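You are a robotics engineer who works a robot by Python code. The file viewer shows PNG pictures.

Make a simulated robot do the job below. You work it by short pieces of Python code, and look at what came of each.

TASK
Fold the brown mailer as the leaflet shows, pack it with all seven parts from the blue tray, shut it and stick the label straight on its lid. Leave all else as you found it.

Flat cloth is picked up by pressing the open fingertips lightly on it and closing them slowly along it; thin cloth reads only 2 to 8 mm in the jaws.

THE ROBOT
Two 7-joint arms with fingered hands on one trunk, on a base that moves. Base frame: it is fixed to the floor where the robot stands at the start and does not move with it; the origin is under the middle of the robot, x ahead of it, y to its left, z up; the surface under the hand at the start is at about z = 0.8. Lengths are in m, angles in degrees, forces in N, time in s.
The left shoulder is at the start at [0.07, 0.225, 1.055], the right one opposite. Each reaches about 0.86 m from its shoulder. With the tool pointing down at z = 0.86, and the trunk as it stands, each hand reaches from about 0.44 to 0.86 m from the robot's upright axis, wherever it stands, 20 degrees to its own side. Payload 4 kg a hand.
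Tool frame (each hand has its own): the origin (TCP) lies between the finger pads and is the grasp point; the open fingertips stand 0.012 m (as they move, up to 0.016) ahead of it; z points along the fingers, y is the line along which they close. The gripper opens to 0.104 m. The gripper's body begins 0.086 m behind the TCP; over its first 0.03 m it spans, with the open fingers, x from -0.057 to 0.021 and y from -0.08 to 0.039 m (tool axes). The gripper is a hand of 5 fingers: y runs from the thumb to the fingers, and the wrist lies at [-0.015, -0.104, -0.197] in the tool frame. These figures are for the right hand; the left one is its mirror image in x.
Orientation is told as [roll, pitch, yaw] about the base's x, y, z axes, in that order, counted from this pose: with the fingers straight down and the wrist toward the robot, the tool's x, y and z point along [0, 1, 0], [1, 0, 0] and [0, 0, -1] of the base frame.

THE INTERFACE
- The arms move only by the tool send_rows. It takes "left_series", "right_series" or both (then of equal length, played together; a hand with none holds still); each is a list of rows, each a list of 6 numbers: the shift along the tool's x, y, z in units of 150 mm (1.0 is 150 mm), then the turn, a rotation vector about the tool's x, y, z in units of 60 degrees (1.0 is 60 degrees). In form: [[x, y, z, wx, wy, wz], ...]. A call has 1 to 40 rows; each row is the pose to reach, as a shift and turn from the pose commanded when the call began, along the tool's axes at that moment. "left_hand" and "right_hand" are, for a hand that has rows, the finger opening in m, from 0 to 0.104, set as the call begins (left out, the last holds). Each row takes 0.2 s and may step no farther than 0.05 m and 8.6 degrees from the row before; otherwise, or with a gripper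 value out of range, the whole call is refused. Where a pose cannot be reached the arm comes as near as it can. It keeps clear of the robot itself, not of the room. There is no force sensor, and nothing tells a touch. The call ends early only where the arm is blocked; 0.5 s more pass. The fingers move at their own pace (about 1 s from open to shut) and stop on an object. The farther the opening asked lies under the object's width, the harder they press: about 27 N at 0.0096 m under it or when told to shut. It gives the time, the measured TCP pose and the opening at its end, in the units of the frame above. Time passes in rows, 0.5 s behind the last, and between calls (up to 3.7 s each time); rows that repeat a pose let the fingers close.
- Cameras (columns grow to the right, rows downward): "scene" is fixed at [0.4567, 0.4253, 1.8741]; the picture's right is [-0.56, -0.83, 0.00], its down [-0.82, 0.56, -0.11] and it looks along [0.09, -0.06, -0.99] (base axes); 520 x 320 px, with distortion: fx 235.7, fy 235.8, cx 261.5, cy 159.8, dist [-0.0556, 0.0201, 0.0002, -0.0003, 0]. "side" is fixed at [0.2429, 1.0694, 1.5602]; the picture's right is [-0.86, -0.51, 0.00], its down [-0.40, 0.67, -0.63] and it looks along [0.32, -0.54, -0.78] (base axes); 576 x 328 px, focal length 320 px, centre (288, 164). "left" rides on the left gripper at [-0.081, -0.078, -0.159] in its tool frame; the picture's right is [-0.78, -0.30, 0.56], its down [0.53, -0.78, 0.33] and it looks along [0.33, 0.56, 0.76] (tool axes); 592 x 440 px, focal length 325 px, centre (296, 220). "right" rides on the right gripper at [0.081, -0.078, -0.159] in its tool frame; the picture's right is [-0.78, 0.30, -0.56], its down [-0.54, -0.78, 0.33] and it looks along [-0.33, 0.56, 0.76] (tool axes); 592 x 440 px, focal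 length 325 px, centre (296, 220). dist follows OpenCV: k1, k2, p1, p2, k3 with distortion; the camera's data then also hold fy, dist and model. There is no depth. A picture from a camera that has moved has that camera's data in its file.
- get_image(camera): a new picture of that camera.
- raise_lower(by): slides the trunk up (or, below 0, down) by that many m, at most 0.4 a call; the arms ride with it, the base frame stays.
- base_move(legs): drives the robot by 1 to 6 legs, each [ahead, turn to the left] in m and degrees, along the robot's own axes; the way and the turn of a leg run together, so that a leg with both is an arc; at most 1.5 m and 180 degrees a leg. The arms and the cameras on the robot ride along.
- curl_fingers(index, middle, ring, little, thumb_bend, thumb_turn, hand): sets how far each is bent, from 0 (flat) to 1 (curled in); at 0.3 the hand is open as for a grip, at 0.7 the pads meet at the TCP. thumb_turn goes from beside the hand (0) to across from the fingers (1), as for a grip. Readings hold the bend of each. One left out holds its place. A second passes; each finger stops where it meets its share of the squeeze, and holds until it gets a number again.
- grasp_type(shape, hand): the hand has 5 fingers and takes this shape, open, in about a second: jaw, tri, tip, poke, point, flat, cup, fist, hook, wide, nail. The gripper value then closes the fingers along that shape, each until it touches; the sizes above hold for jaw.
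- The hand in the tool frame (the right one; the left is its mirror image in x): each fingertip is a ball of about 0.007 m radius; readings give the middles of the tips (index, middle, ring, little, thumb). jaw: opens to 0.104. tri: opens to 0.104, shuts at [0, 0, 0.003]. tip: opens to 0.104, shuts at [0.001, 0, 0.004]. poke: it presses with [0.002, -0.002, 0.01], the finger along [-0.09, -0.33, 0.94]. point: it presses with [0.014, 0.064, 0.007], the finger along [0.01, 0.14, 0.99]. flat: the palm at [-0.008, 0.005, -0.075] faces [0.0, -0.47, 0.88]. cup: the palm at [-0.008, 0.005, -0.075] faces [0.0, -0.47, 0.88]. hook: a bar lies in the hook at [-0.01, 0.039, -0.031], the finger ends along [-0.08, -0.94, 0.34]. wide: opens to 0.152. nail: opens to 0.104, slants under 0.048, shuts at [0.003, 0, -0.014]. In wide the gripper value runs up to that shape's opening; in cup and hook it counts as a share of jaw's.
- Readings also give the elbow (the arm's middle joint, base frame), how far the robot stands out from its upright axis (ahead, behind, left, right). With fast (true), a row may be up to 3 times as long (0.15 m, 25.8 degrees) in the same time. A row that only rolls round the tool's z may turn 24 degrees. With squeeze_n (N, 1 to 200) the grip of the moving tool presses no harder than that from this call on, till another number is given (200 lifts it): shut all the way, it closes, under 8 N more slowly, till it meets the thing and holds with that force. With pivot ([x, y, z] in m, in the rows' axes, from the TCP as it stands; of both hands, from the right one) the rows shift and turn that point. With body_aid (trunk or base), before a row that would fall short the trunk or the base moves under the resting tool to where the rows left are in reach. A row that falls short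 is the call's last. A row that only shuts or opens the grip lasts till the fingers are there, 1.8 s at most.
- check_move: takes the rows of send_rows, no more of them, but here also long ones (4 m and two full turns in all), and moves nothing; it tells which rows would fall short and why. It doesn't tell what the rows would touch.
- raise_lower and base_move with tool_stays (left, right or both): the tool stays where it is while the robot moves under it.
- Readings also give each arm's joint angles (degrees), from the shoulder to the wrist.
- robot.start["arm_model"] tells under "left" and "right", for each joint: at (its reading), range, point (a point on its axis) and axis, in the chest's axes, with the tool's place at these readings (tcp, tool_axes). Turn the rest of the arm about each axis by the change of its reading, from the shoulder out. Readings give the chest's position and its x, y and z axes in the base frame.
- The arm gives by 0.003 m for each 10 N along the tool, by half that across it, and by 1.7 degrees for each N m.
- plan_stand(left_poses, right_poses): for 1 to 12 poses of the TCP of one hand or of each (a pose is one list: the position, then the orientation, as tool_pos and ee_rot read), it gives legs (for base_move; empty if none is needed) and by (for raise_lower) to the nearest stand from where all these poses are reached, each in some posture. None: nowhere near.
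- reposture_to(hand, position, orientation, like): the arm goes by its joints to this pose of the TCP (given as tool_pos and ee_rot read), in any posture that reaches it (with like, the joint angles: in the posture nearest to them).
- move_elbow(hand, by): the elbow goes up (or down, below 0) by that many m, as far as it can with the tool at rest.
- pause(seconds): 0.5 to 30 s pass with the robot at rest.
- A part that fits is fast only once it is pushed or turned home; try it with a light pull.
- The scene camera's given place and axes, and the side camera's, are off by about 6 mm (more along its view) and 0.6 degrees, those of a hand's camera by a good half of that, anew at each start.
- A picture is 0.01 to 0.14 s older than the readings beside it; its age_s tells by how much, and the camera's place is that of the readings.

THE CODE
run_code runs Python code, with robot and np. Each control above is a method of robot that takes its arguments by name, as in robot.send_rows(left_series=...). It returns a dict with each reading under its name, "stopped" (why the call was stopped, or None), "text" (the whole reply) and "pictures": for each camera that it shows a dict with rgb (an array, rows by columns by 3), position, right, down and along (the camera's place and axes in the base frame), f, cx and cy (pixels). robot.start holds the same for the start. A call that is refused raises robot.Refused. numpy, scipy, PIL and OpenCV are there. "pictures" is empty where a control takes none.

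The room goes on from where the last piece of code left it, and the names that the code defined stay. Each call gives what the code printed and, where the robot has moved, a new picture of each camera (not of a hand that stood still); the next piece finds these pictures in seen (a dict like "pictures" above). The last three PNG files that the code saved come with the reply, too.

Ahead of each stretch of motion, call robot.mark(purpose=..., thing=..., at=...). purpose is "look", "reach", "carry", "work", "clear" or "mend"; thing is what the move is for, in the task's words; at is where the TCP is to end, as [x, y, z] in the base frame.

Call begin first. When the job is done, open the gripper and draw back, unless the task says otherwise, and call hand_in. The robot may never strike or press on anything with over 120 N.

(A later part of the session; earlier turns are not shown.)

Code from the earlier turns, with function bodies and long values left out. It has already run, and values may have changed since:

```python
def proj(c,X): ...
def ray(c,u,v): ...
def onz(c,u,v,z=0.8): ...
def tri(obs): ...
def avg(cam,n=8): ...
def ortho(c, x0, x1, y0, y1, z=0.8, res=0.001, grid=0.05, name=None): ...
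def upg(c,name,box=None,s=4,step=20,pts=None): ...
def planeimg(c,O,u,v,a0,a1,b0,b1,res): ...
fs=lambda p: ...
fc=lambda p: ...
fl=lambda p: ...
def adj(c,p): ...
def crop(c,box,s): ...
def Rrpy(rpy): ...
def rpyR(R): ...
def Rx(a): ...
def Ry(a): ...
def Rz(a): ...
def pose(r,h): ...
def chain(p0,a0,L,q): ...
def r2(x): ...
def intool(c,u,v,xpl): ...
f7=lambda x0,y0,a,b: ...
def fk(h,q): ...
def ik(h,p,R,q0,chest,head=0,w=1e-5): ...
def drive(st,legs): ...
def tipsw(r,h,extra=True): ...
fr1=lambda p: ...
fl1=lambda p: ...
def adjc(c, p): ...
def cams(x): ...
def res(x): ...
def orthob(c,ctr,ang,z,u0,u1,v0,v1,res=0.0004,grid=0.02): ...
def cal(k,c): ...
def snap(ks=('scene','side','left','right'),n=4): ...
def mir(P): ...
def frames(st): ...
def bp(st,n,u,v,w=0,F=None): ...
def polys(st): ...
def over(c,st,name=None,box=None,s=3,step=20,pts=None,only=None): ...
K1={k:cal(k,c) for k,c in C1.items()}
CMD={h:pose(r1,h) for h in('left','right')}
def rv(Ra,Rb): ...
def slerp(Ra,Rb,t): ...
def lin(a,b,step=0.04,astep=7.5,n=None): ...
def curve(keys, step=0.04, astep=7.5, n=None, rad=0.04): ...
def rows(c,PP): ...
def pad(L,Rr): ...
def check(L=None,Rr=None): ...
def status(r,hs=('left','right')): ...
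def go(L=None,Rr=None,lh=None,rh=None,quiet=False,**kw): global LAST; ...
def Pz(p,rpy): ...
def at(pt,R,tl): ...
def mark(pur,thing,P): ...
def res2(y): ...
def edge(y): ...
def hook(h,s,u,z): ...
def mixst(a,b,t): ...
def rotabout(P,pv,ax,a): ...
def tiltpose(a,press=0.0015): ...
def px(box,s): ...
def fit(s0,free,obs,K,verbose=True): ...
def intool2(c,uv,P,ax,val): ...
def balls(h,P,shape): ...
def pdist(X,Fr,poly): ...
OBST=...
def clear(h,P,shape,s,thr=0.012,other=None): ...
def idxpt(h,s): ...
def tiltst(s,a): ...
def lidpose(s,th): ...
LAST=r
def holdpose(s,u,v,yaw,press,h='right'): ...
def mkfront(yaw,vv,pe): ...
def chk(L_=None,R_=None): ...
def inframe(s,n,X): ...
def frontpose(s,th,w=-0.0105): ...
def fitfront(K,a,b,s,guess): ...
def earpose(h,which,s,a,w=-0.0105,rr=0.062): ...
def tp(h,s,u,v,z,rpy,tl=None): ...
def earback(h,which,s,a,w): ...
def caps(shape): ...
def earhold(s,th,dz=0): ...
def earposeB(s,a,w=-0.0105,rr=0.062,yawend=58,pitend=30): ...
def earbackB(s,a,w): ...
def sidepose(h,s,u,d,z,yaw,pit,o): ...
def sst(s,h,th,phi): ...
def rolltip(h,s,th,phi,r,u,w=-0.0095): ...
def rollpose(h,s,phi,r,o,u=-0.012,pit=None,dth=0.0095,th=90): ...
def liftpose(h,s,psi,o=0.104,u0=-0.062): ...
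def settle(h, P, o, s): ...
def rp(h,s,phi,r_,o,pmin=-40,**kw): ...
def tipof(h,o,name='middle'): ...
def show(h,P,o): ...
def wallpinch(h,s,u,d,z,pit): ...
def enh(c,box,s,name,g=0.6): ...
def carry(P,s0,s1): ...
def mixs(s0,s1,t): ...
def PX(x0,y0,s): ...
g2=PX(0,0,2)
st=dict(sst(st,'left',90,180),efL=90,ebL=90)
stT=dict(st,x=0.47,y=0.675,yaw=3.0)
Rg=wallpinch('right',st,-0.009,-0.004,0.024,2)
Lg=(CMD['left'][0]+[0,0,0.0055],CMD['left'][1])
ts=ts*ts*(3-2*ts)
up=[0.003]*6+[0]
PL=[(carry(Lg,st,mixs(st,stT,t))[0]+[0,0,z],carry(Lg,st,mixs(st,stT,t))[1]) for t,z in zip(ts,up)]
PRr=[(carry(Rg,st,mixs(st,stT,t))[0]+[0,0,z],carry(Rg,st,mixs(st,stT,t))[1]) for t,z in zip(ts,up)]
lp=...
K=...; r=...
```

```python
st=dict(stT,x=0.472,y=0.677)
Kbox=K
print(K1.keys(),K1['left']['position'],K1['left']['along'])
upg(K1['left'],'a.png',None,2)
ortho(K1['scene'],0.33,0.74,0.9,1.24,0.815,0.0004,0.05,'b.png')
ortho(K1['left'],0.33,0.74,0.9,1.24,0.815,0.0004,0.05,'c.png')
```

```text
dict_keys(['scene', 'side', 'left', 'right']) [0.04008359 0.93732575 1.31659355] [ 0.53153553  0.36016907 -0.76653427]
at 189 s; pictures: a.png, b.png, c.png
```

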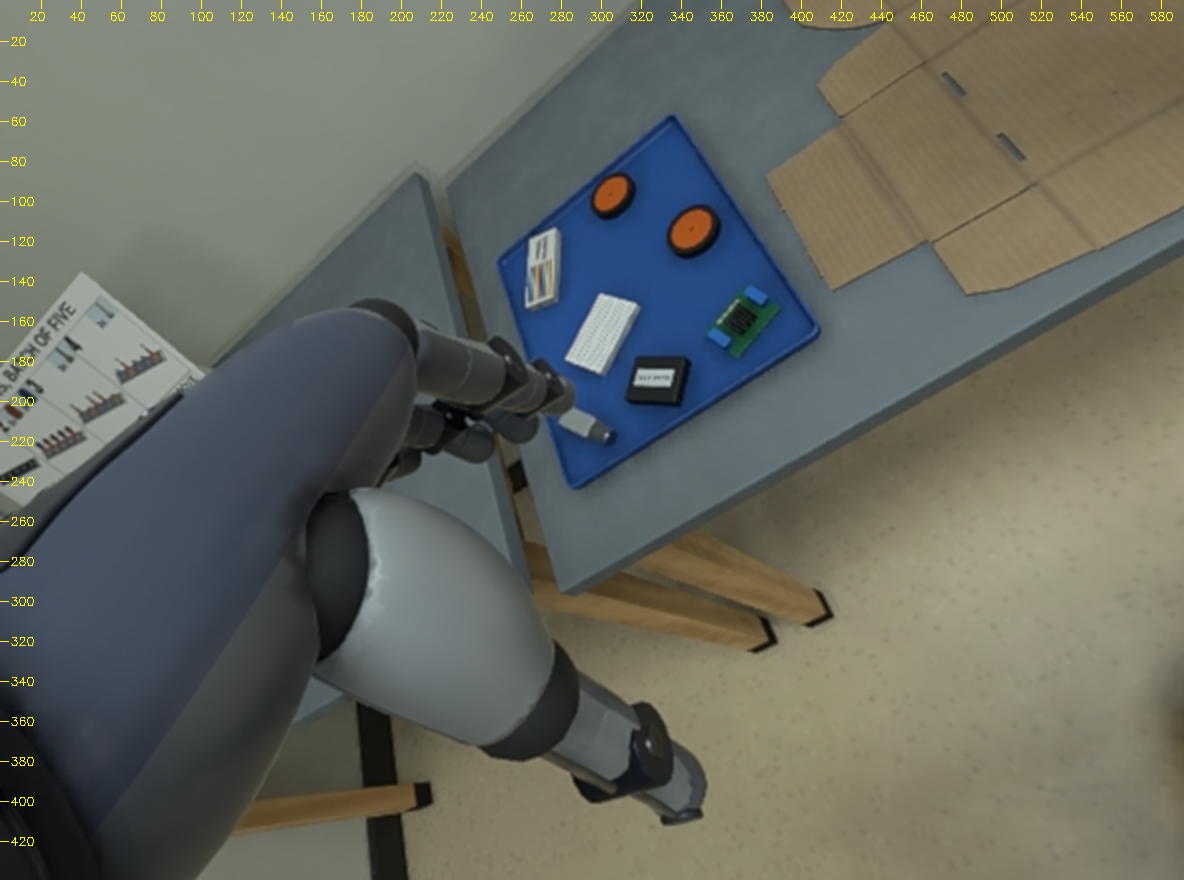

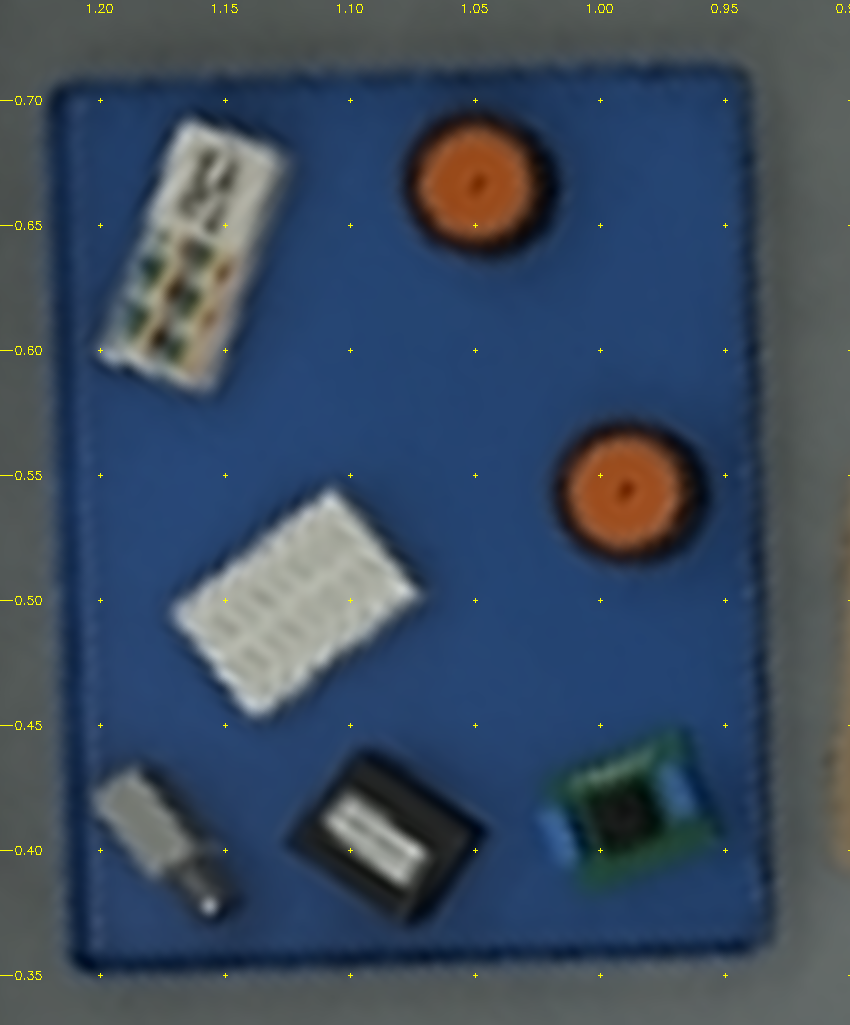

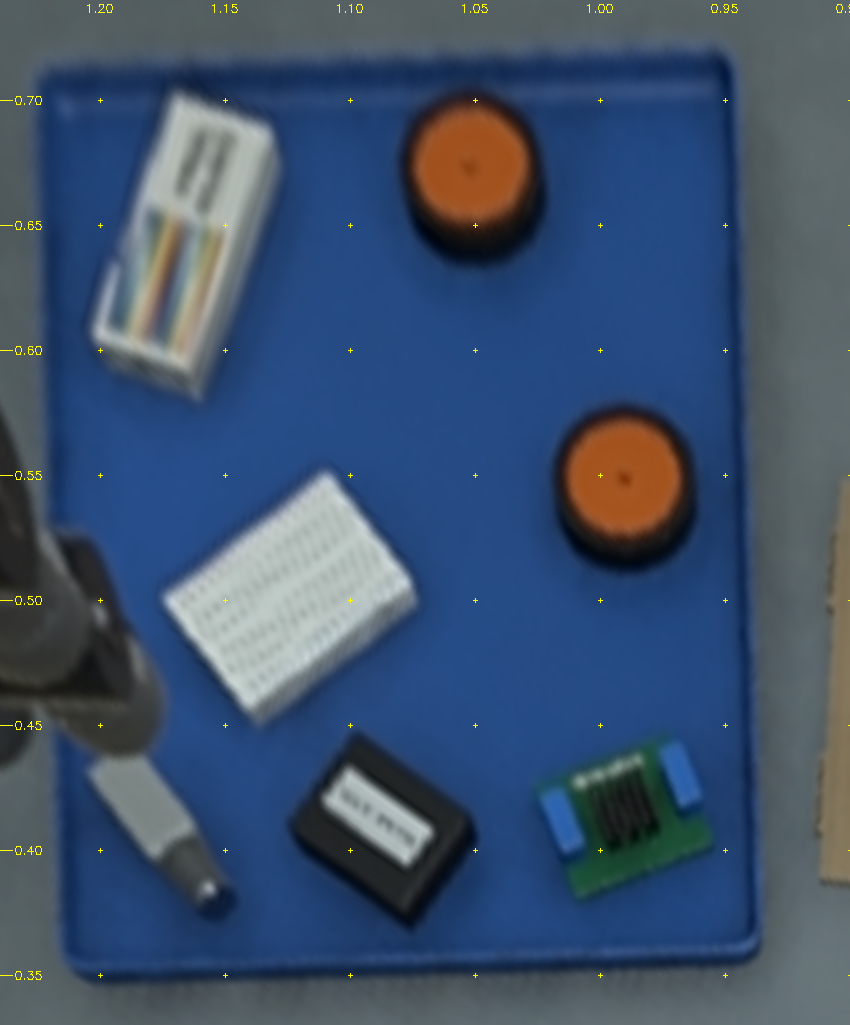

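```python
def og(c,X,Y,x1=0.74,y1=1.24,res=0.0004,z=0.815): return proj(c,np.array([x1-Y*res,y1-X*res,z]))
def T2(a,b):
    ua=og(K1['scene'],*a);ub=og(K1['left'],*b);return tri([(K1['scene'],*ua),(K1['left'],*ub)])
for nm,a,b in [('wheelA',(478,183),(470,166)),('wheelB',(626,489),(625,479)),('bb far',(333,487),(326,471)),('bb left',(170,612),(163,599)),('pack far l',(186,117),(175,90)),('pack near l',(97,358),(90,330)),('bat label',(374,840),(379,817)),('heatsink',(622,816),(626,803)),('motor box',(143,820),(140,805)),('tray FR',(745,68),(728,52)),('tray NL',(75,965),(70,975))]:
    print(nm,T2(a,b))
def q6(p,rpy): return [float(v) for v in p]+[float(v) for v in rpy]
boxp=[q6([0.477,0.615,0.825],[10,0,-87]),q6([0.47,0.74,0.825],[0,0,-87]),q6([0.47,0.675,0.825],[0,0,3])]
for nm,ps in dict(pack111=[q6([0.637,1.16,0.82],[15,0,-111])],pack111r25=[q6([0.63,1.162,0.82],[25,0,-111])],pack69=[q6([0.637,1.16,0.82],[0,0,69])],wA75=[q6([0.665,1.047,0.82],[12,0,-75])],wA60=[q6([0.665,1.047,0.82],[0,0,60])],bb=[q6([0.498,1.122,0.82],[0,0,38])],bb2=[q6([0.498,1.122,0.82],[0,0,-142])],bb3=[q6([0.498,1.122,0.82],[0,0,-52])],motor=[q6([0.403,1.172,0.82],[0,0,-52])]).items():
    r=robot.plan_stand(left_poses=ps+boxp);print(nm,r['text'].replace('\n',' '))
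```

```text
wheelA (array([0.66687992, 1.04906696, 0.8187726 ]), [0.0022, 0.0022])
wheelB (array([0.54450522, 0.98886338, 0.81816295]), [0.0009, 0.0009])
bb far (array([0.54540076, 1.10609016, 0.81961176]), [0.002, 0.002])
bb left (array([0.49543087, 1.1710823 , 0.81915253]), [0.0017, 0.0017])
pack far l (array([0.69243593, 1.16397703, 0.82194531]), [0.0027, 0.0027])
pack near l (array([0.59604629, 1.19695387, 0.82418475]), [0.002, 0.002])
bat label (array([0.40474516, 1.08448672, 0.82572677]), [0.0007, 0.0007])
heatsink (array([0.41403644, 0.9885562 , 0.82086407]), [0.0005, 0.0005])
motor box (array([0.41249808, 1.17966344, 0.82134927]), [0.0012, 0.0012])
tray FR (array([0.71431393, 0.94556217, 0.81591951]), [0.0039, 0.0039])
tray NL (array([0.35350385, 1.21490058, 0.8089798 ]), [0.0004, 0.0004])
pack111 legs: [[0.0, 45.0], [0.3182, 0.0], [0.0, -60.0]] by: 0.0
pack111r25 legs: [[0.0, 33.7], [0.2704, 0.0], [0.0, -33.7]] by: -0.2
pack69 legs: [[0.0, 26.6], [0.1677, 0.0], [0.0, -26.6]] by: -0.1
wA75 legs: [[0.0, 33.7], [0.2704, 0.0], [0.0, -33.7]] by: 0.0
wA60 legs: [[0.15, 0.0]] by: -0.1
bb legs: [[0.075, 0.0]] by: 0.0
bb2 legs: [[0.0, 33.7], [0.2704, 0.0], [0.0, -33.7]] by: 0.0
bb3 legs: [[0.0, 26.6], [0.1677, 0.0], [0.0, -26.6]] by: 0.0
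motor legs: [[0.0, 45.0], [0.1061, 0.0], [0.0, -45.0]] by: 0.0
at 189 s; pictures: scene, side
```

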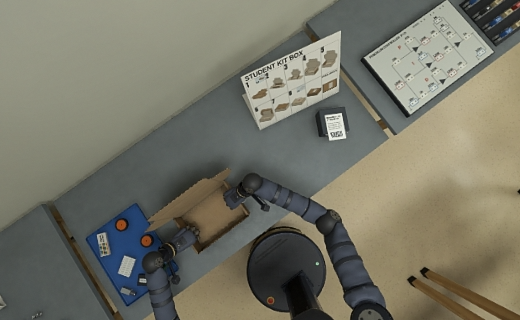

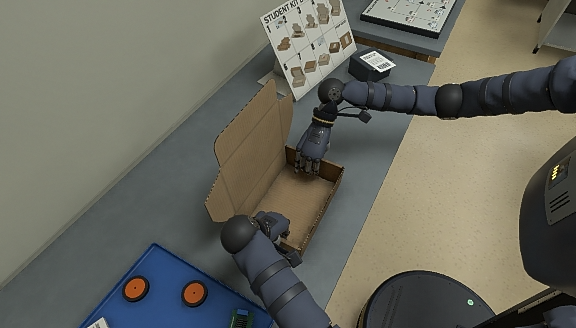

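```python
Lc=CMD['left'];Rc=CMD['right']
l1=(Lc[0]+[0,0,0.10],Lc[1]);l2=Pz([0.40,0.93,1.0],[0,0,-45]);l3=Pz([0.40,1.03,1.04],[0,0,0])
r1=(Rc[0]+[0,0,0.10],Rc[1]);r2=Pz([0.33,0.45,0.99],[0,-5,50]);r3=Pz([0.24,0.33,1.05],[0,-15,0])
PL=curve([Lc,l1,l2,l3],step=0.04,rad=0.03);PRr=curve([Rc,r1,r2,r3],step=0.04,rad=0.03)
n=max(len(PL),len(PRr));PL=curve([Lc,l1,l2,l3],n=n,rad=0.03);PRr=curve([Rc,r1,r2,r3],n=n,rad=0.03)
for a,b in zip(PL,PRr): print(clear('left',a,0.04,st,0.008),'|',clear('right',b,0.04,st,0.008))
if chk(PL,PRr):
    mark('clear','folded mailer',l1)
    r=go([Lc]*3,[Rc]*3,lh=0.04,rh=0.04)
    if min(r['left_finger_gap'],r['right_finger_gap'])>0.02:
        mark('reach','parts in the blue tray',l3)
        r=go(PL,PRr)
```

```text
| 
 | 
 | 
 | 
 | 
 | 
 | 
 | 
 | 
 | 
 | 
 | 
 | 
 | 
 | 
15 right hand would fall short: row 11, 12, 13, 14, 15 (row 11: joint 4 at its end (1 is at the shoulder); short by 0.024 m and 8.0 degrees; the last pose is in reach with the trunk moved by 0.2 m; with body_aid the robot looks for a place from which the rows are in reach)
at 189 s; pictures: scene, side
```

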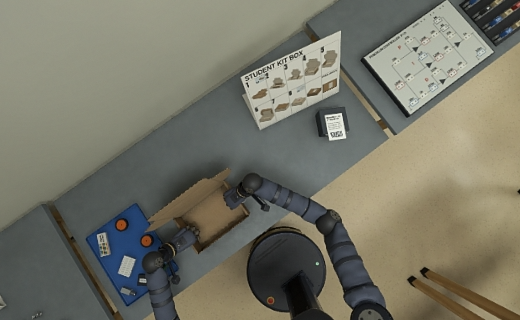

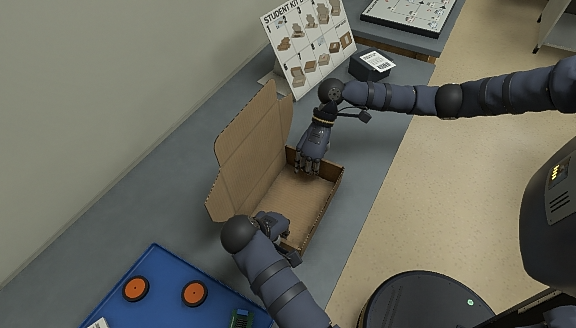

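```python
r2=Pz([0.39,0.45,0.98],[0,-5,55]);r3=Pz([0.35,0.30,1.02],[0,-12,12])
PRr=curve([Rc,r1,r2,r3],n=n,rad=0.03)
print([clear('right',b,0.04,st,0.008) for b in PRr])
if chk(PL,PRr):
    mark('clear','folded mailer',l1)
    r=go([Lc]*3,[Rc]*3,lh=0.04,rh=0.04)
    if min(r['left_finger_gap'],r['right_finger_gap'])>0.02:
        mark('reach','parts in the blue tray',l3)
        r=go(PL,PRr)
```

```text
['', '', '', '', '', '', '', '', '', '', '', '', '', '', '']
15 every row is in reach
l tcp [0.4406 0.8056 0.8235] [-0.1, 5.0, -87.3] err mm [ 0.3 -0.5  0.5] deg [-0.   0.1 -0.3] gap 0.0405 q [41.0, 27.9, -38.8, 74.9, 72.8, -82.8, -66.1] 
   tips [[-0.0058, 0.0271, 0.0046], [0.0102, 0.0269, 0.003], [0.0265, 0.0268, 0.0003], [0.0416, 0.0304, -0.012], [-0.0007, -0.028, 0.0032]]
r tcp [0.466  0.5464 0.8308] [-0.6, 1.6, 93.3] err mm [-1.7  0.2  1.8] deg [ 0.4 -0.6  0.3] gap 0.0404 q [43.1, 20.2, -40.0, 71.8, 70.7, -80.4, -63.2] 
   tips [[0.0055, 0.0273, 0.0039], [-0.0107, 0.0268, 0.0037], [-0.0272, 0.0267, -0.0005], [-0.0429, 0.0389, -0.0123], [0.0001, -0.0282, 0.0028]]
t 191.1 stopped None chest [-0.099, 0.6109, 1.2254]
l tcp [0.401  1.0289 1.0387] [-0.4, -0.2, 0.0] err mm [ 1.  -1.1 -1.3] deg [-0.4 -0.2 -0. ] gap 0.0405 q [27.0, 59.8, -6.2, 111.2, 58.0, -85.2, 19.0] 
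   tips [[-0.0058, 0.0271, 0.0046], [0.0102, 0.0269, 0.003], [0.0265, 0.0268, 0.0003], [0.0416, 0.0304, -0.012], [-0.0007, -0.028, 0.0032]]
r tcp [0.3516 0.2988 1.0194] [0.3, -12.9, 12.0] err mm [ 1.6 -1.2 -0.6] deg [ 0.5 -0.8  0.1] gap 0.0402 q [-9.0, 49.8, 23.0, 137.2, 52.2, -76.9, 16.3] 
   tips [[0.0055, 0.0273, 0.0039], [-0.0107, 0.0268, 0.0037], [-0.0261, 0.0284, -0.0001], [-0.0428, 0.03, -0.012], [0.0001, -0.0282, 0.0028]]
t 194.6 stopped None chest [-0.0992, 0.6109, 1.225]
at 195 s; pictures: scene, right, left, side
```

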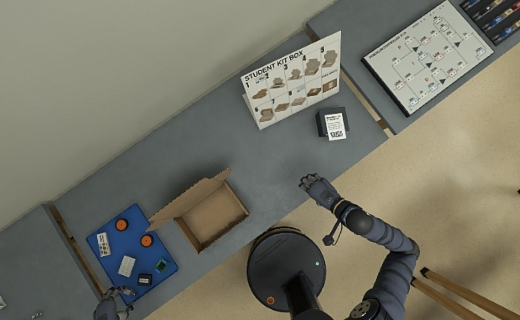

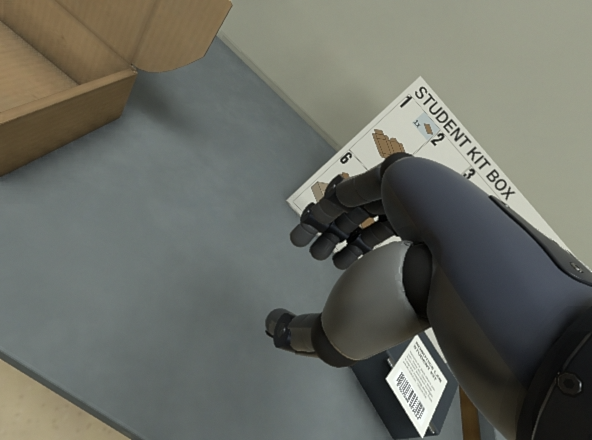

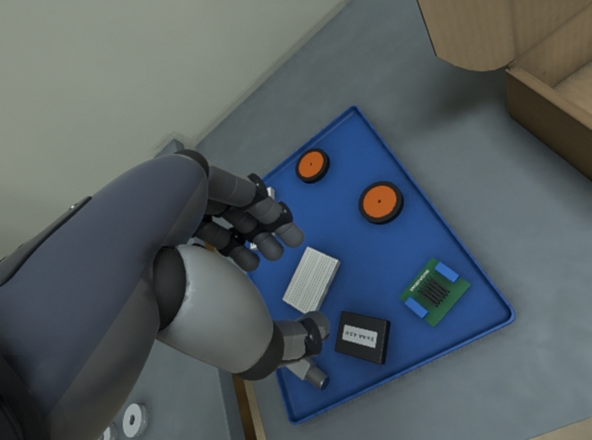

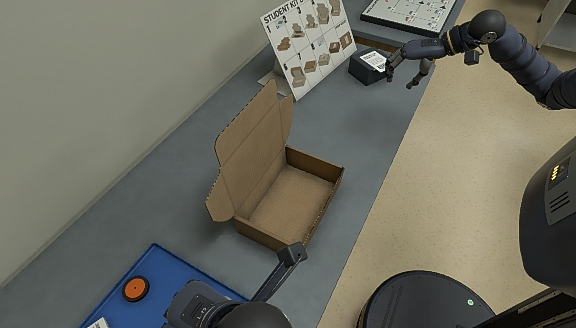

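```python
K2=snap(n=6)
r=robot.grasp_type(shape='tri',hand='left');print(r['left_fingertips'],r['left_finger_gap'],r.get('left_bend'))
K2b=snap(('left',),n=6)
robot.mark(purpose='reach',thing='parts in the blue tray',at=[0.54,1.035,0.96])
r=robot.base_move(legs=[[0.14,0]]);print(r['stopped'],r['chest position'],r['left_tool_pos'],r['left_ee_rot'],r['right_tool_pos'],r['right_ee_rot'],r['left_fingertips'])
K3=snap(n=6)
r=robot.raise_lower(by=-0.08);LAST=r;print(r['text'])
K4=snap(n=6)
upg(K2b['left'],'a.png',(220,90,530,430),3);upg(K3['left'],'b.png',None,2);upg(K4['left'],'c.png',None,2)
```

```text
[[-0.0089, 0.0578, 0.0029], [0.0087, 0.059, 0.0039], [0.0265, -0.0068, -0.0511], [0.0371, -0.0095, -0.0577], [0.0007, -0.0594, 0.0027]] 0.1029 [0.31, 0.3, 0.92, 0.93, 0.3, 0.98]
None [0.0465, 0.6194, 1.2251] [0.5464, 1.0359, 1.0355] [-0.5, -0.1, -0.3] [0.497, 0.3066, 1.0187] [0.1, -12.5, 12.3] [[-0.0091, 0.0568, 0.003], [0.0087, 0.059, 0.0039], [0.0255, -0.0073, -0.0547], [0.0363, -0.0072, -0.061], [0.0007, -0.0594, 0.0027]]
time_s: 198.7
left_tool_pos: [0.5458, 1.0369, 0.9586]
left_ee_rot: [-0.3, -0.2, -0.3]
left_finger_gap: 0.1028
left_shape: tri
left_bend: [0.31, 0.3, 0.95, 0.96, 0.3, 0.97]
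left_fingertips: [[-0.0091, 0.0568, 0.003], [0.0087, 0.059, 0.0039], [0.0255, -0.0073, -0.0547], [0.0363, -0.0072, -0.061], [0.0007, -0.0594, 0.0027]]
left_joint angles: [27.2, 59.6, -6.3, 111.2, 57.9, -85.3, 18.8]
left_elbow: [0.1817, 1.138, 1.0045]
right_tool_pos: [0.4961, 0.3065, 0.9385]
right_ee_rot: [0.1, -12.6, 12.3]
right_finger_gap: 0.0402
right_shape: jaw
right_bend: [0.55, 0.55, 0.55, 0.54, 0.55, 1.0]
right_fingertips: [[0.0055, 0.0273, 0.0039], [-0.0107, 0.0268, 0.0037], [-0.0261, 0.0284, -0.0001], [-0.0428, 0.03, -0.012], [0.0001, -0.0282, 0.0028]]
right_joint angles: [-8.8, 50.1, 22.8, 137.2, 52.3, -77.2, 16.3]
right_elbow: [0.1275, 0.1404, 0.9376]
trunk travel left (down, up): [-0.64, 0.3]
robot x, y, heading: [0.0488, 0.6205, 3.0]
stands out: [0.598, 0.27, 0.586, 0.562]
chest position: [0.0441, 0.62, 1.1442]
chest axes: [[0.9986, 0.052, 0.0001], [-0.052, 0.9986, 0.0], [-0.0001, 0.0, 1.0]]
at 199 s; pictures: scene, right, left, side, a.png, b.png, c.png
```

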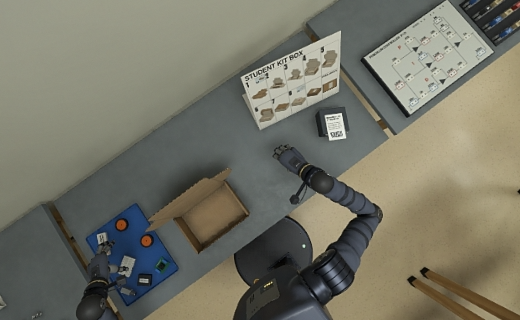

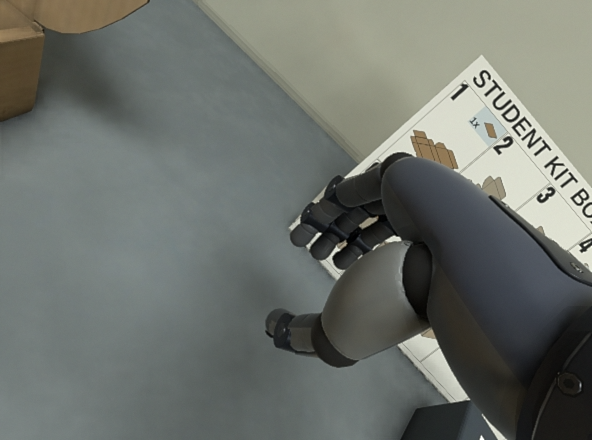

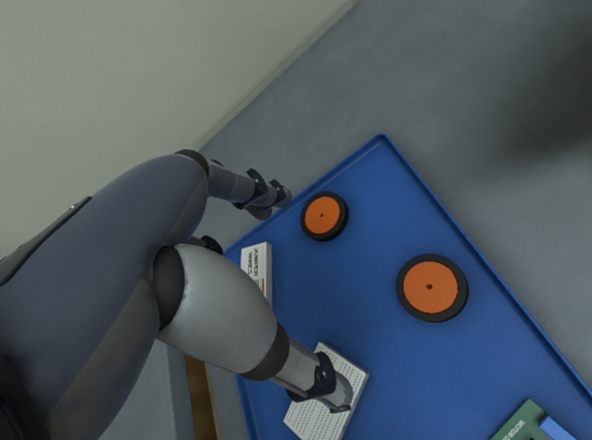

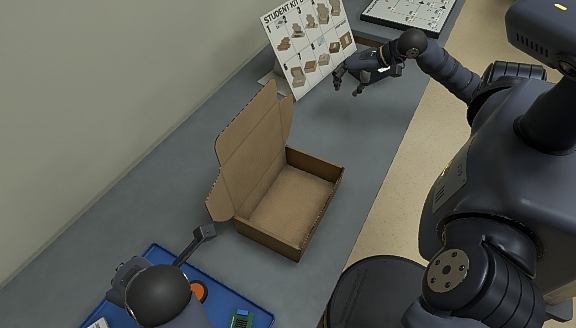

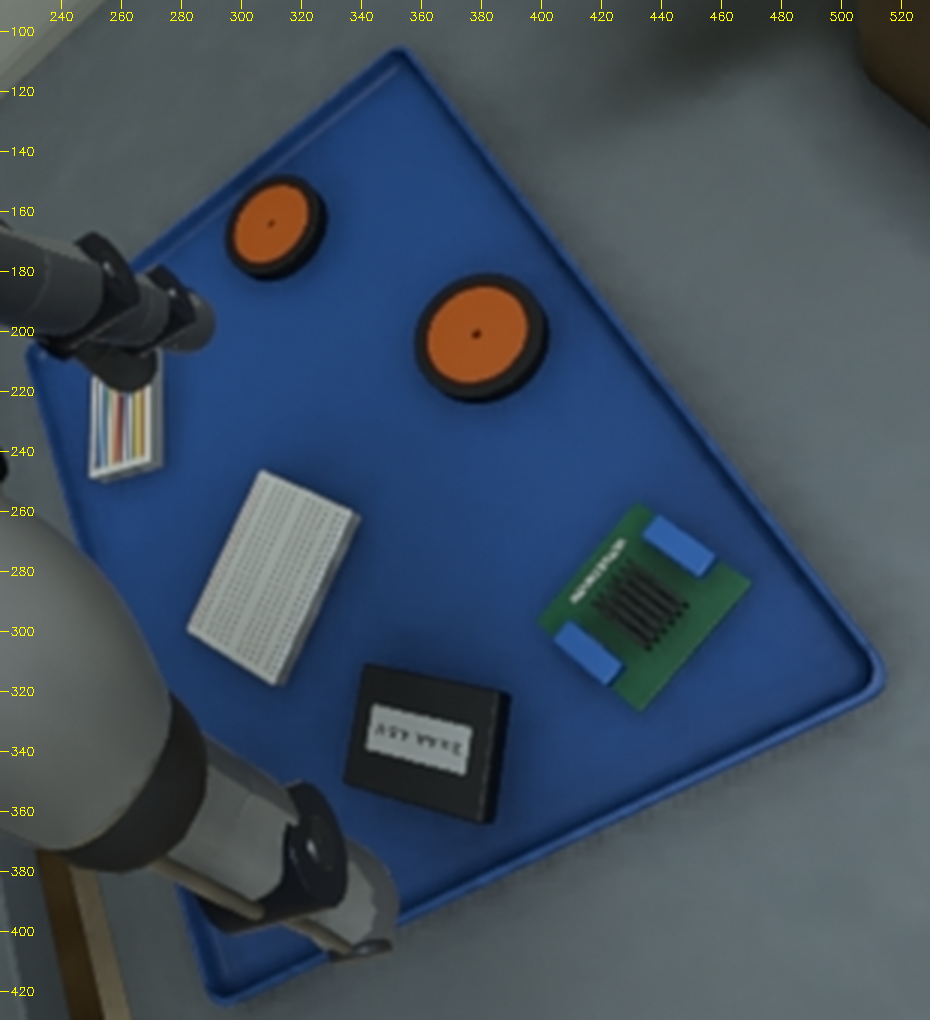

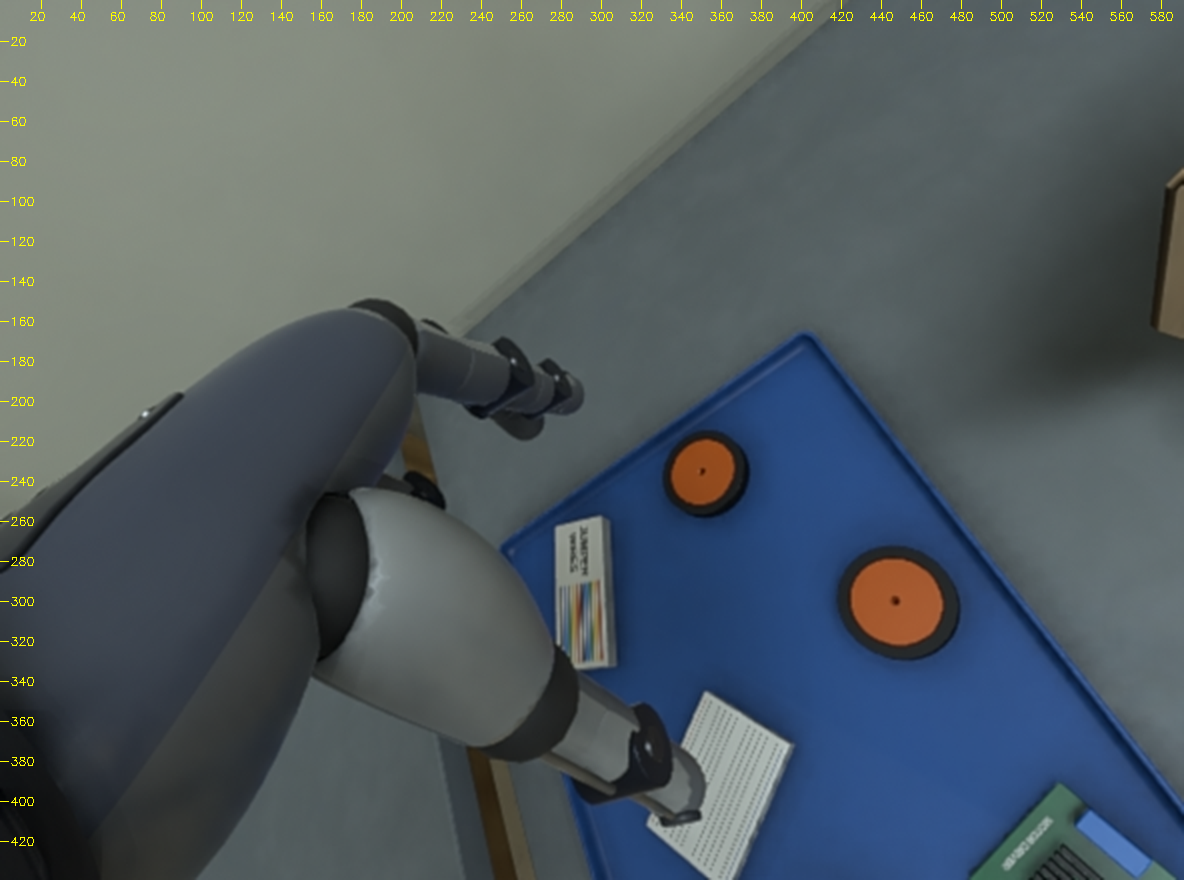

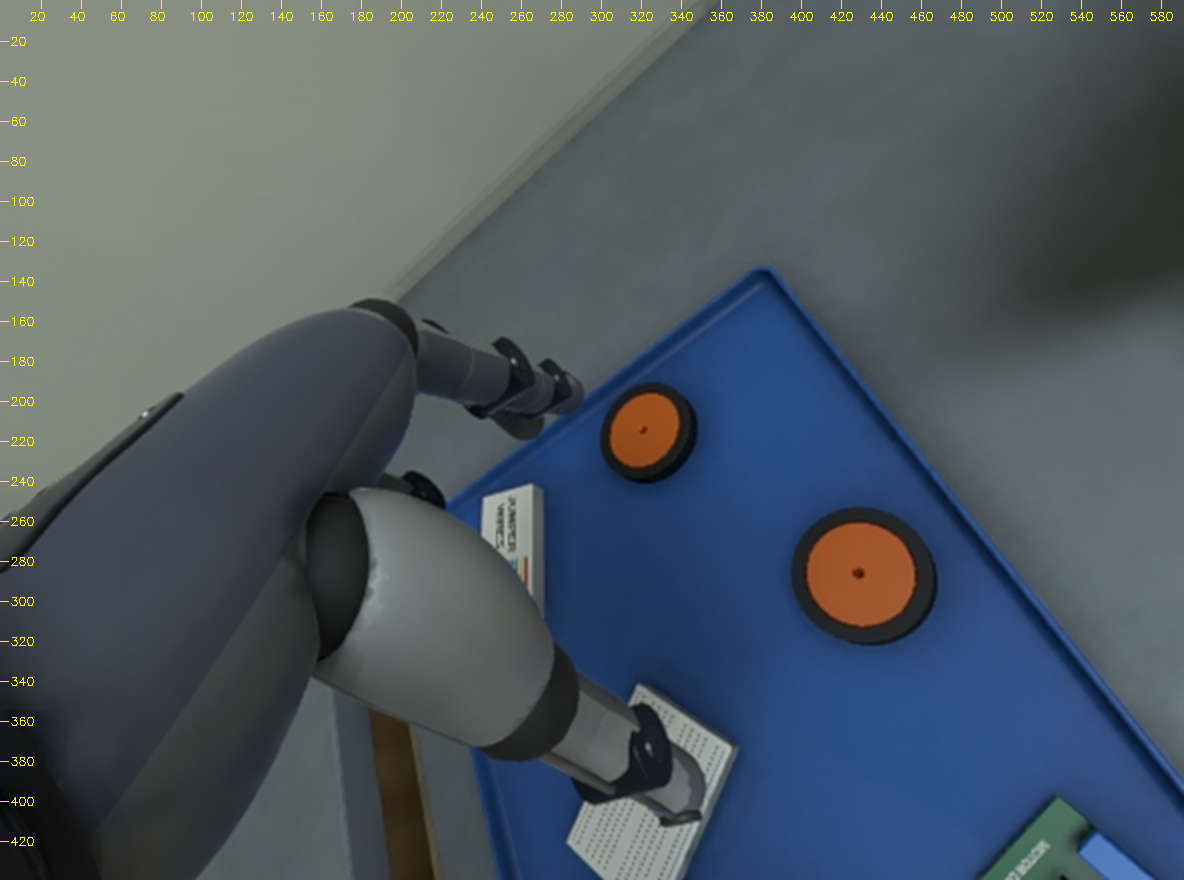

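```python
CMD['left']=pose(LAST,'left');CMD['right']=pose(LAST,'right')
g3=PX(220,90,3)
def TT(a=None,b=None,c=None):
    o=[]
    if a: o.append((K2b['left'],*g3(*a)))
    if b: o.append((K3['left'],*g2(*b)))
    if c: o.append((K4['left'],*g2(*c)))
    return tri(o)
for nm,a in dict(wA=((271,223),(702,471),(643,430)),wB=((476,334),(895,601),(858,573)),pFL=(None,(555,526),(482,496)),pFR=(None,(601,516),(532,484)),pNR=((151,460),(607,665),None),pNRb=((163,466),(617,666),None),
  bF=((263,470),(706,691),(640,683)),bR=((353,510),(790,742),(730,743)),bL=((187,629),(647,826),(567,842)),bRb=((361,517),(795,746),(739,749)),dT=((640,502),(1060,782),(1060,795)),term=((661,516),(1090,810),(1095,831)),trayFR=((401,46),(805,332),(763,266))).items():
    p,e=TT(*a);print(nm,p.round(4),np.round(e,4))
upg(K2['left'],'a.png',(260,280,480,430),5)
ortho(K2b['left'],0.35,0.47,0.93,1.14,0.815,0.0002,0.02,'b.png')
```

```text
wA [0.6706 1.0523 0.8156] [0.0004 0.0013 0.0016]
wB [0.5449 0.991  0.8182] [0.0003 0.0012 0.0012]
pFL [0.6967 1.1694 0.8175] [0.0009 0.0009]
pFR [0.6859 1.1344 0.8118] [0.001 0.001]
pNR [0.5894 1.1652 0.8156] [0. 0.]
pNRb [0.5889 1.1646 0.8053] [0.0005 0.0005]
bF [0.5472 1.1083 0.8161] [0.0002 0.001  0.001 ]
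bR [0.5062 1.076  0.8149] [0.0002 0.0012 0.0011]
bL [0.4967 1.1726 0.818 ] [0.0004 0.0006 0.0005]
bRb [0.5036 1.0757 0.8097] [0.0001 0.0011 0.0011]
dT [0.4495 0.9722 0.8096] [0.0001 0.001  0.001 ]
term [0.438  0.9683 0.8197] [0.0003 0.001  0.0011]
trayFR [0.72   0.9493 0.8102] [0.0005 0.0005 0.0011]
at 199 s; pictures: a.png, b.png
```

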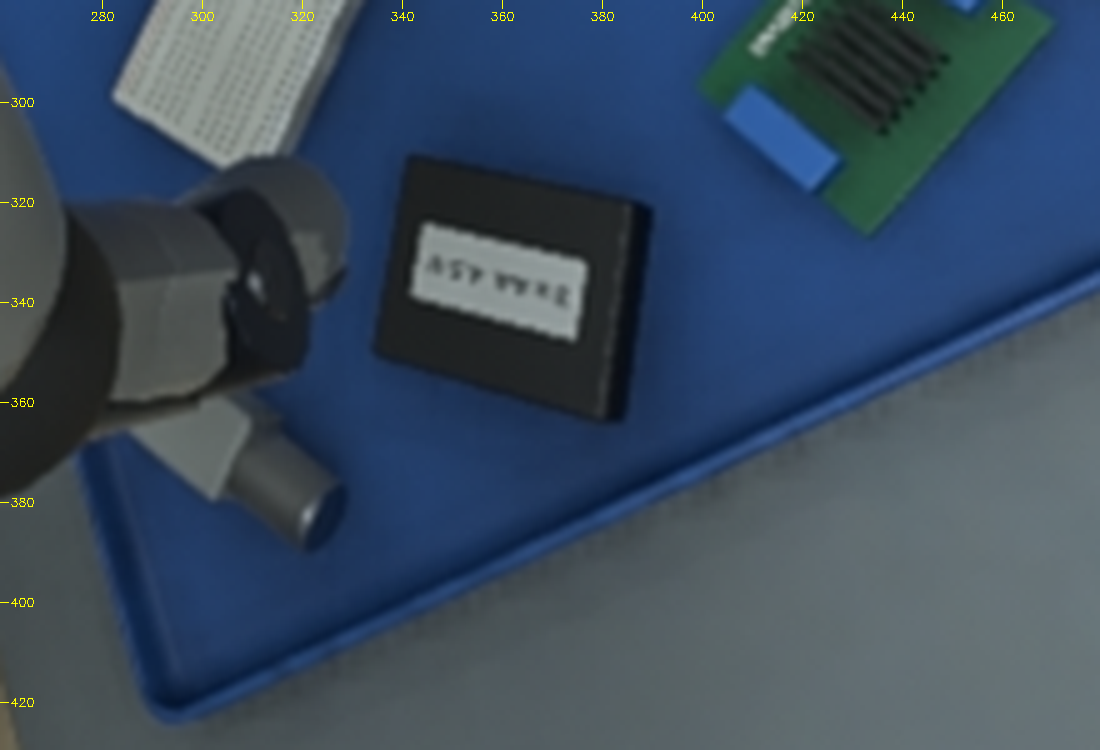

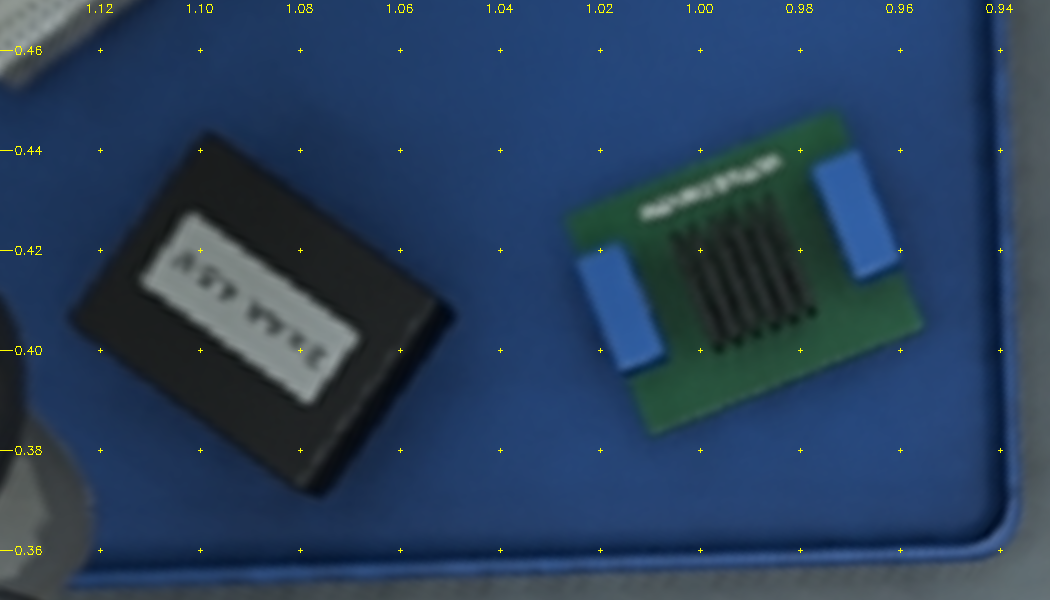

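```python
def rect(P4):
    P4=np.array(P4)[:,:2];c=P4.mean(0);a=(P4[1]-P4[0]+P4[2]-P4[3])/2;b=(P4[3]-P4[0]+P4[2]-P4[1])/2
    ha=np.degrees(np.arctan2(a[1],a[0]));hb=np.degrees(np.arctan2(b[1],b[0]))
    return c.round(4),round(np.linalg.norm(a),4),round(ha,1),round(np.linalg.norm(b),4),round(hb,1)
A=lambda X,Y,z: onz(K2b['left'],*g3(X,Y),z);B=lambda X,Y,z: onz(K3['left'],*g2(X,Y),z);C=lambda X,Y,z: onz(K4['left'],*g2(X,Y),z)
z=0.818
print('pack',[p.round(4) for p in (B(555,526,z),C(482,496,z),B(601,516,z),C(532,484,z),A(151,460,z),B(607,665,z),A(89,476,z))])
print('pack',rect([A(89,476,z),C(482,496,z),C(532,484,z),B(607,665,z)]))
z=0.8165
print('bb',rect([A(187,629,z),A(263,470,z),A(353,510,z),A(272,684,z)]),B(706,691,z).round(4),C(640,683,z).round(4),A(263,470,z).round(4))
z=0.818
print('wA',A(271,223,z).round(4),B(702,471,z).round(4),C(643,430,z).round(4),'wB',A(476,334,z).round(4),B(895,601,z).round(4),C(858,573,z).round(4))
print('wheel r',[np.linalg.norm(C(*p,z)-C(858,573,z)).round(4) for p in ((791,570),(856,507),(862,641),(928,580))])
z=0.823
print('bat',rect([A(364,662,z),A(499,689,z),A(482,822,z),A(343,780,z)]))
z=0.809
print('drv',rect([A(536,622,z),A(640,502,z),A(752,582,z),A(641,712,z)]))
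z=0.8195
print('terms',rect([A(553,641,z),A(661,516,z),A(715,555,z),A(609,686,z)]))
g5=PX(260,280,5);D=lambda X,Y,z: onz(K2['left'],*g5(X,Y),z)
for nm,a,b in [('motor box near L',(217,498),(163,858)),('motor box near R',(250,424),(195,828))]:
    print(nm,tri([(K2['left'],*g5(*a)),(K1['left'],*og(K1['left'],*b))]))
print('can end',tri([(K2['left'],*g5(324,516)),(K1['left'],*og(K1['left'],217,900))]))
print('bat lbl',tri([(K2['left'],*g5(498,281)),(K1['left'],*og(K1['left'],379,817)),(K1['scene'],*og(K1['scene'],374,840))]))
for z in (0.8145,0.818): print('rim',C(763,266,z).round(4),B(502,548,z).round(4),A(222,1005,z).round(4),A(884,680,z).round(4))
```

```text
pack [array([0.6969, 1.1685, 0.818 ]), array([0.6957, 1.1698, 0.818 ]), array([0.683 , 1.1307, 0.818 ]), array([0.6808, 1.1315, 0.818 ]), array([0.5876, 1.1638, 0.818 ]), array([0.5886, 1.1639, 0.818 ]), array([0.602, 1.203, 0.818])]
pack (array([0.6418, 1.1671]), np.float64(0.0986), np.float64(-19.4), np.float64(0.0412), np.float64(-110.1))
bb (array([0.5012, 1.1248]), np.float64(0.0826), np.float64(-52.8), np.float64(0.0534), np.float64(-142.3)) [0.5481 1.1079 0.8165] [0.5461 1.1082 0.8165] [0.5472 1.1083 0.8165]
wA [0.6689 1.0518 0.818 ] [0.6703 1.0509 0.818 ] [0.6674 1.0522 0.818 ] wB [0.5451 0.9912 0.818 ] [0.5458 0.9901 0.818 ] [0.5439 0.9915 0.818 ]
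wheel r [np.float64(0.0288), np.float64(0.029), np.float64(0.0279), np.float64(0.0269)]
bat (array([0.407 , 1.0861]), np.float64(0.0566), np.float64(-126.1), np.float64(0.0462), np.float64(144.0))
drv (array([0.417 , 0.9917]), np.float64(0.0601), np.float64(-68.7), np.float64(0.0473), np.float64(-158.2))
terms (array([0.4165, 0.9917]), np.float64(0.0595), np.float64(-68.0), np.float64(0.0233), np.float64(-157.3))
motor box near L (array([0.38813916, 1.17011971, 0.82850023]), [0.0016, 0.0016])
motor box near R (array([0.40026244, 1.15728074, 0.82715318]), [0.0006, 0.0006])
can end (array([0.37668383, 1.1510066 , 0.81981545]), [0.0001, 0.0001])
bat lbl (array([0.40473026, 1.08510029, 0.82565737]), [0.001, 0.0005, 0.0012])
rim [0.7152 0.9499 0.8145] [0.7088 1.2214 0.8145] [0.3517 1.211  0.8145] [0.3616 0.9391 0.8145]
rim [0.7123 0.95   0.818 ] [0.7066 1.219  0.818 ] [0.3514 1.2086 0.818 ] [0.3612 0.9392 0.818 ]
at 199 s; pictures: none, as the robot has not moved
```

```python
_caps3=caps
def caps(shape):
    if isinstance(shape,tuple):
        a=_caps3(shape[1]);b=_caps3('idx')
        return [c for c in a if c[0] not in('ring','little')]+[('ring',(-0.034,0.022,-0.083),(-0.031,0.022,-0.035),0.0095),('ring',(-0.031,0.022,-0.035),(-0.026,-0.007,-0.04),0.008),('little',(-0.049,0.012,-0.085),(-0.045,0.018,-0.045),0.009),('little',(-0.045,0.018,-0.045),(-0.037,-0.007,-0.05),0.008)]
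    return _caps3(shape)
for k in ('wheel','driver','tray'): OBST.pop(k,None)
PART=dict(pack=dict(c=(0.6418,1.167),hd=-19.7,L=0.0986,W=0.0412,top=0.818),bb=dict(c=(0.5012,1.1248),hd=-52.6,L=0.0826,W=0.0534,top=0.8165),
 wA=dict(c=(0.669,1.0516),hd=0,L=0.056,W=0.056,top=0.818,rnd=1),wB=dict(c=(0.545,0.991),hd=0,L=0.056,W=0.056,top=0.818,rnd=1),
 bat=dict(c=(0.406,1.0857),hd=54,L=0.0566,W=0.046,top=0.825),drv=dict(c=(0.417,0.9917),hd=-68.4,L=0.06,W=0.047,top=0.809),mot=dict(c=(0.409,1.176),hd=40,L=0.04,W=0.018,top=0.828))
def outline(d):
    if d.get('rnd'): Q=np.array([[np.cos(t)*d['L']/2,np.sin(t)*d['L']/2,0] for t in np.linspace(0,2*np.pi,13)[:-1]])
    else: Q=np.array([[a*d['L']/2,b*d['W']/2,0] for a,b in ((1,1),(1,-1),(-1,-1),(-1,1))])
    return Q@Rz(d['hd']).T+np.r_[d['c'],d['top']]
def partpic(c,name,box=None,s=2,names=None,extra=None):
    Q=np.concatenate([outline(d) for k,d in PART.items() if (names is None or k in names)]+([np.array(extra)] if extra is not None else []))
    upg(c,name,box,s,20,proj(c,Q))
def tritips(P,o): return [P[0]+P[1]@np.array(t) for t in ((-0.009,o/2+0.007,0.003),(0.009,o/2+0.007,0.004),(0,-o/2-0.008,0.003))]
ZG=0.816
d=PART['pack'];G=Pz(np.r_[np.array(d['c'])+0.008*np.array([np.cos(np.radians(d['hd'])),np.sin(np.radians(d['hd']))]),ZG],[0,0,70.3])
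up=lambda P,z:(P[0]+[0,0,z],P[1])
P_=curve([CMD['left'],up(G,0.08),up(G,0.028)],step=0.04,rad=0.03)
def boxpose(u,v,z,yaw=0,roll=0,pit=0): return (bp(st,'base',u,v,z),Rrpy([roll,pit,st['yaw']+yaw]))
B1=boxpose(-0.026,-0.0635,0.0107)
print(clear('left',B1,('tri',0.055),st,0.015))
if chk(P_+[G,up(G,0.06),Pz([0.48,0.97,0.94],[0,0,35]),up(B1,0.105),B1],None):
    mark('reach','jumper wire pack',G)
    r=go(P_,None,lh=0.053)
    K=snap(('left','scene'),n=4)
    partpic(K['left'],'a.png',(150,100,450,400),3.5,extra=[p*[1,1,0]+[0,0,0.813] for p in tritips(G,0.053)])
```

```text
index-base+ -4, middle-base+ -4, thumb-base+ -4, thumb-front+ 11, middle-TABLE -2
16 every row is in reach
l tcp [0.6497 1.1626 0.8405] [0.0, 0.0, 70.4] err mm [ 0.4 -1.7 -3.5] deg [ 0.  -0.   0.1] gap 0.0532 q [46.2, 37.7, -22.8, 67.1, 9.3, -90.1, 65.7] 
   tips [[-0.0086, 0.0348, 0.004], [0.0088, 0.0346, 0.004], [0.0247, -0.0068, -0.0559], [0.0373, -0.0072, -0.0613], [0.0, -0.0339, 0.0033]]
r tcp [0.4954 0.3057 0.9386] [0.2, -12.6, 12.3] err mm [-0.7 -0.8  0.1] deg [0.1 0.  0. ] gap 0.0402 q [-8.9, 50.0, 22.8, 137.2, 52.3, -77.1, 16.2] 
   tips [[0.0055, 0.0273, 0.0039], [-0.0107, 0.0268, 0.0037], [-0.0261, 0.0284, -0.0001], [-0.0428, 0.03, -0.012], [0.0001, -0.0282, 0.0028]]
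t 201.5 stopped None chest [0.0442, 0.6198, 1.1442]
at 201 s; pictures: scene, left, side, a.png
```

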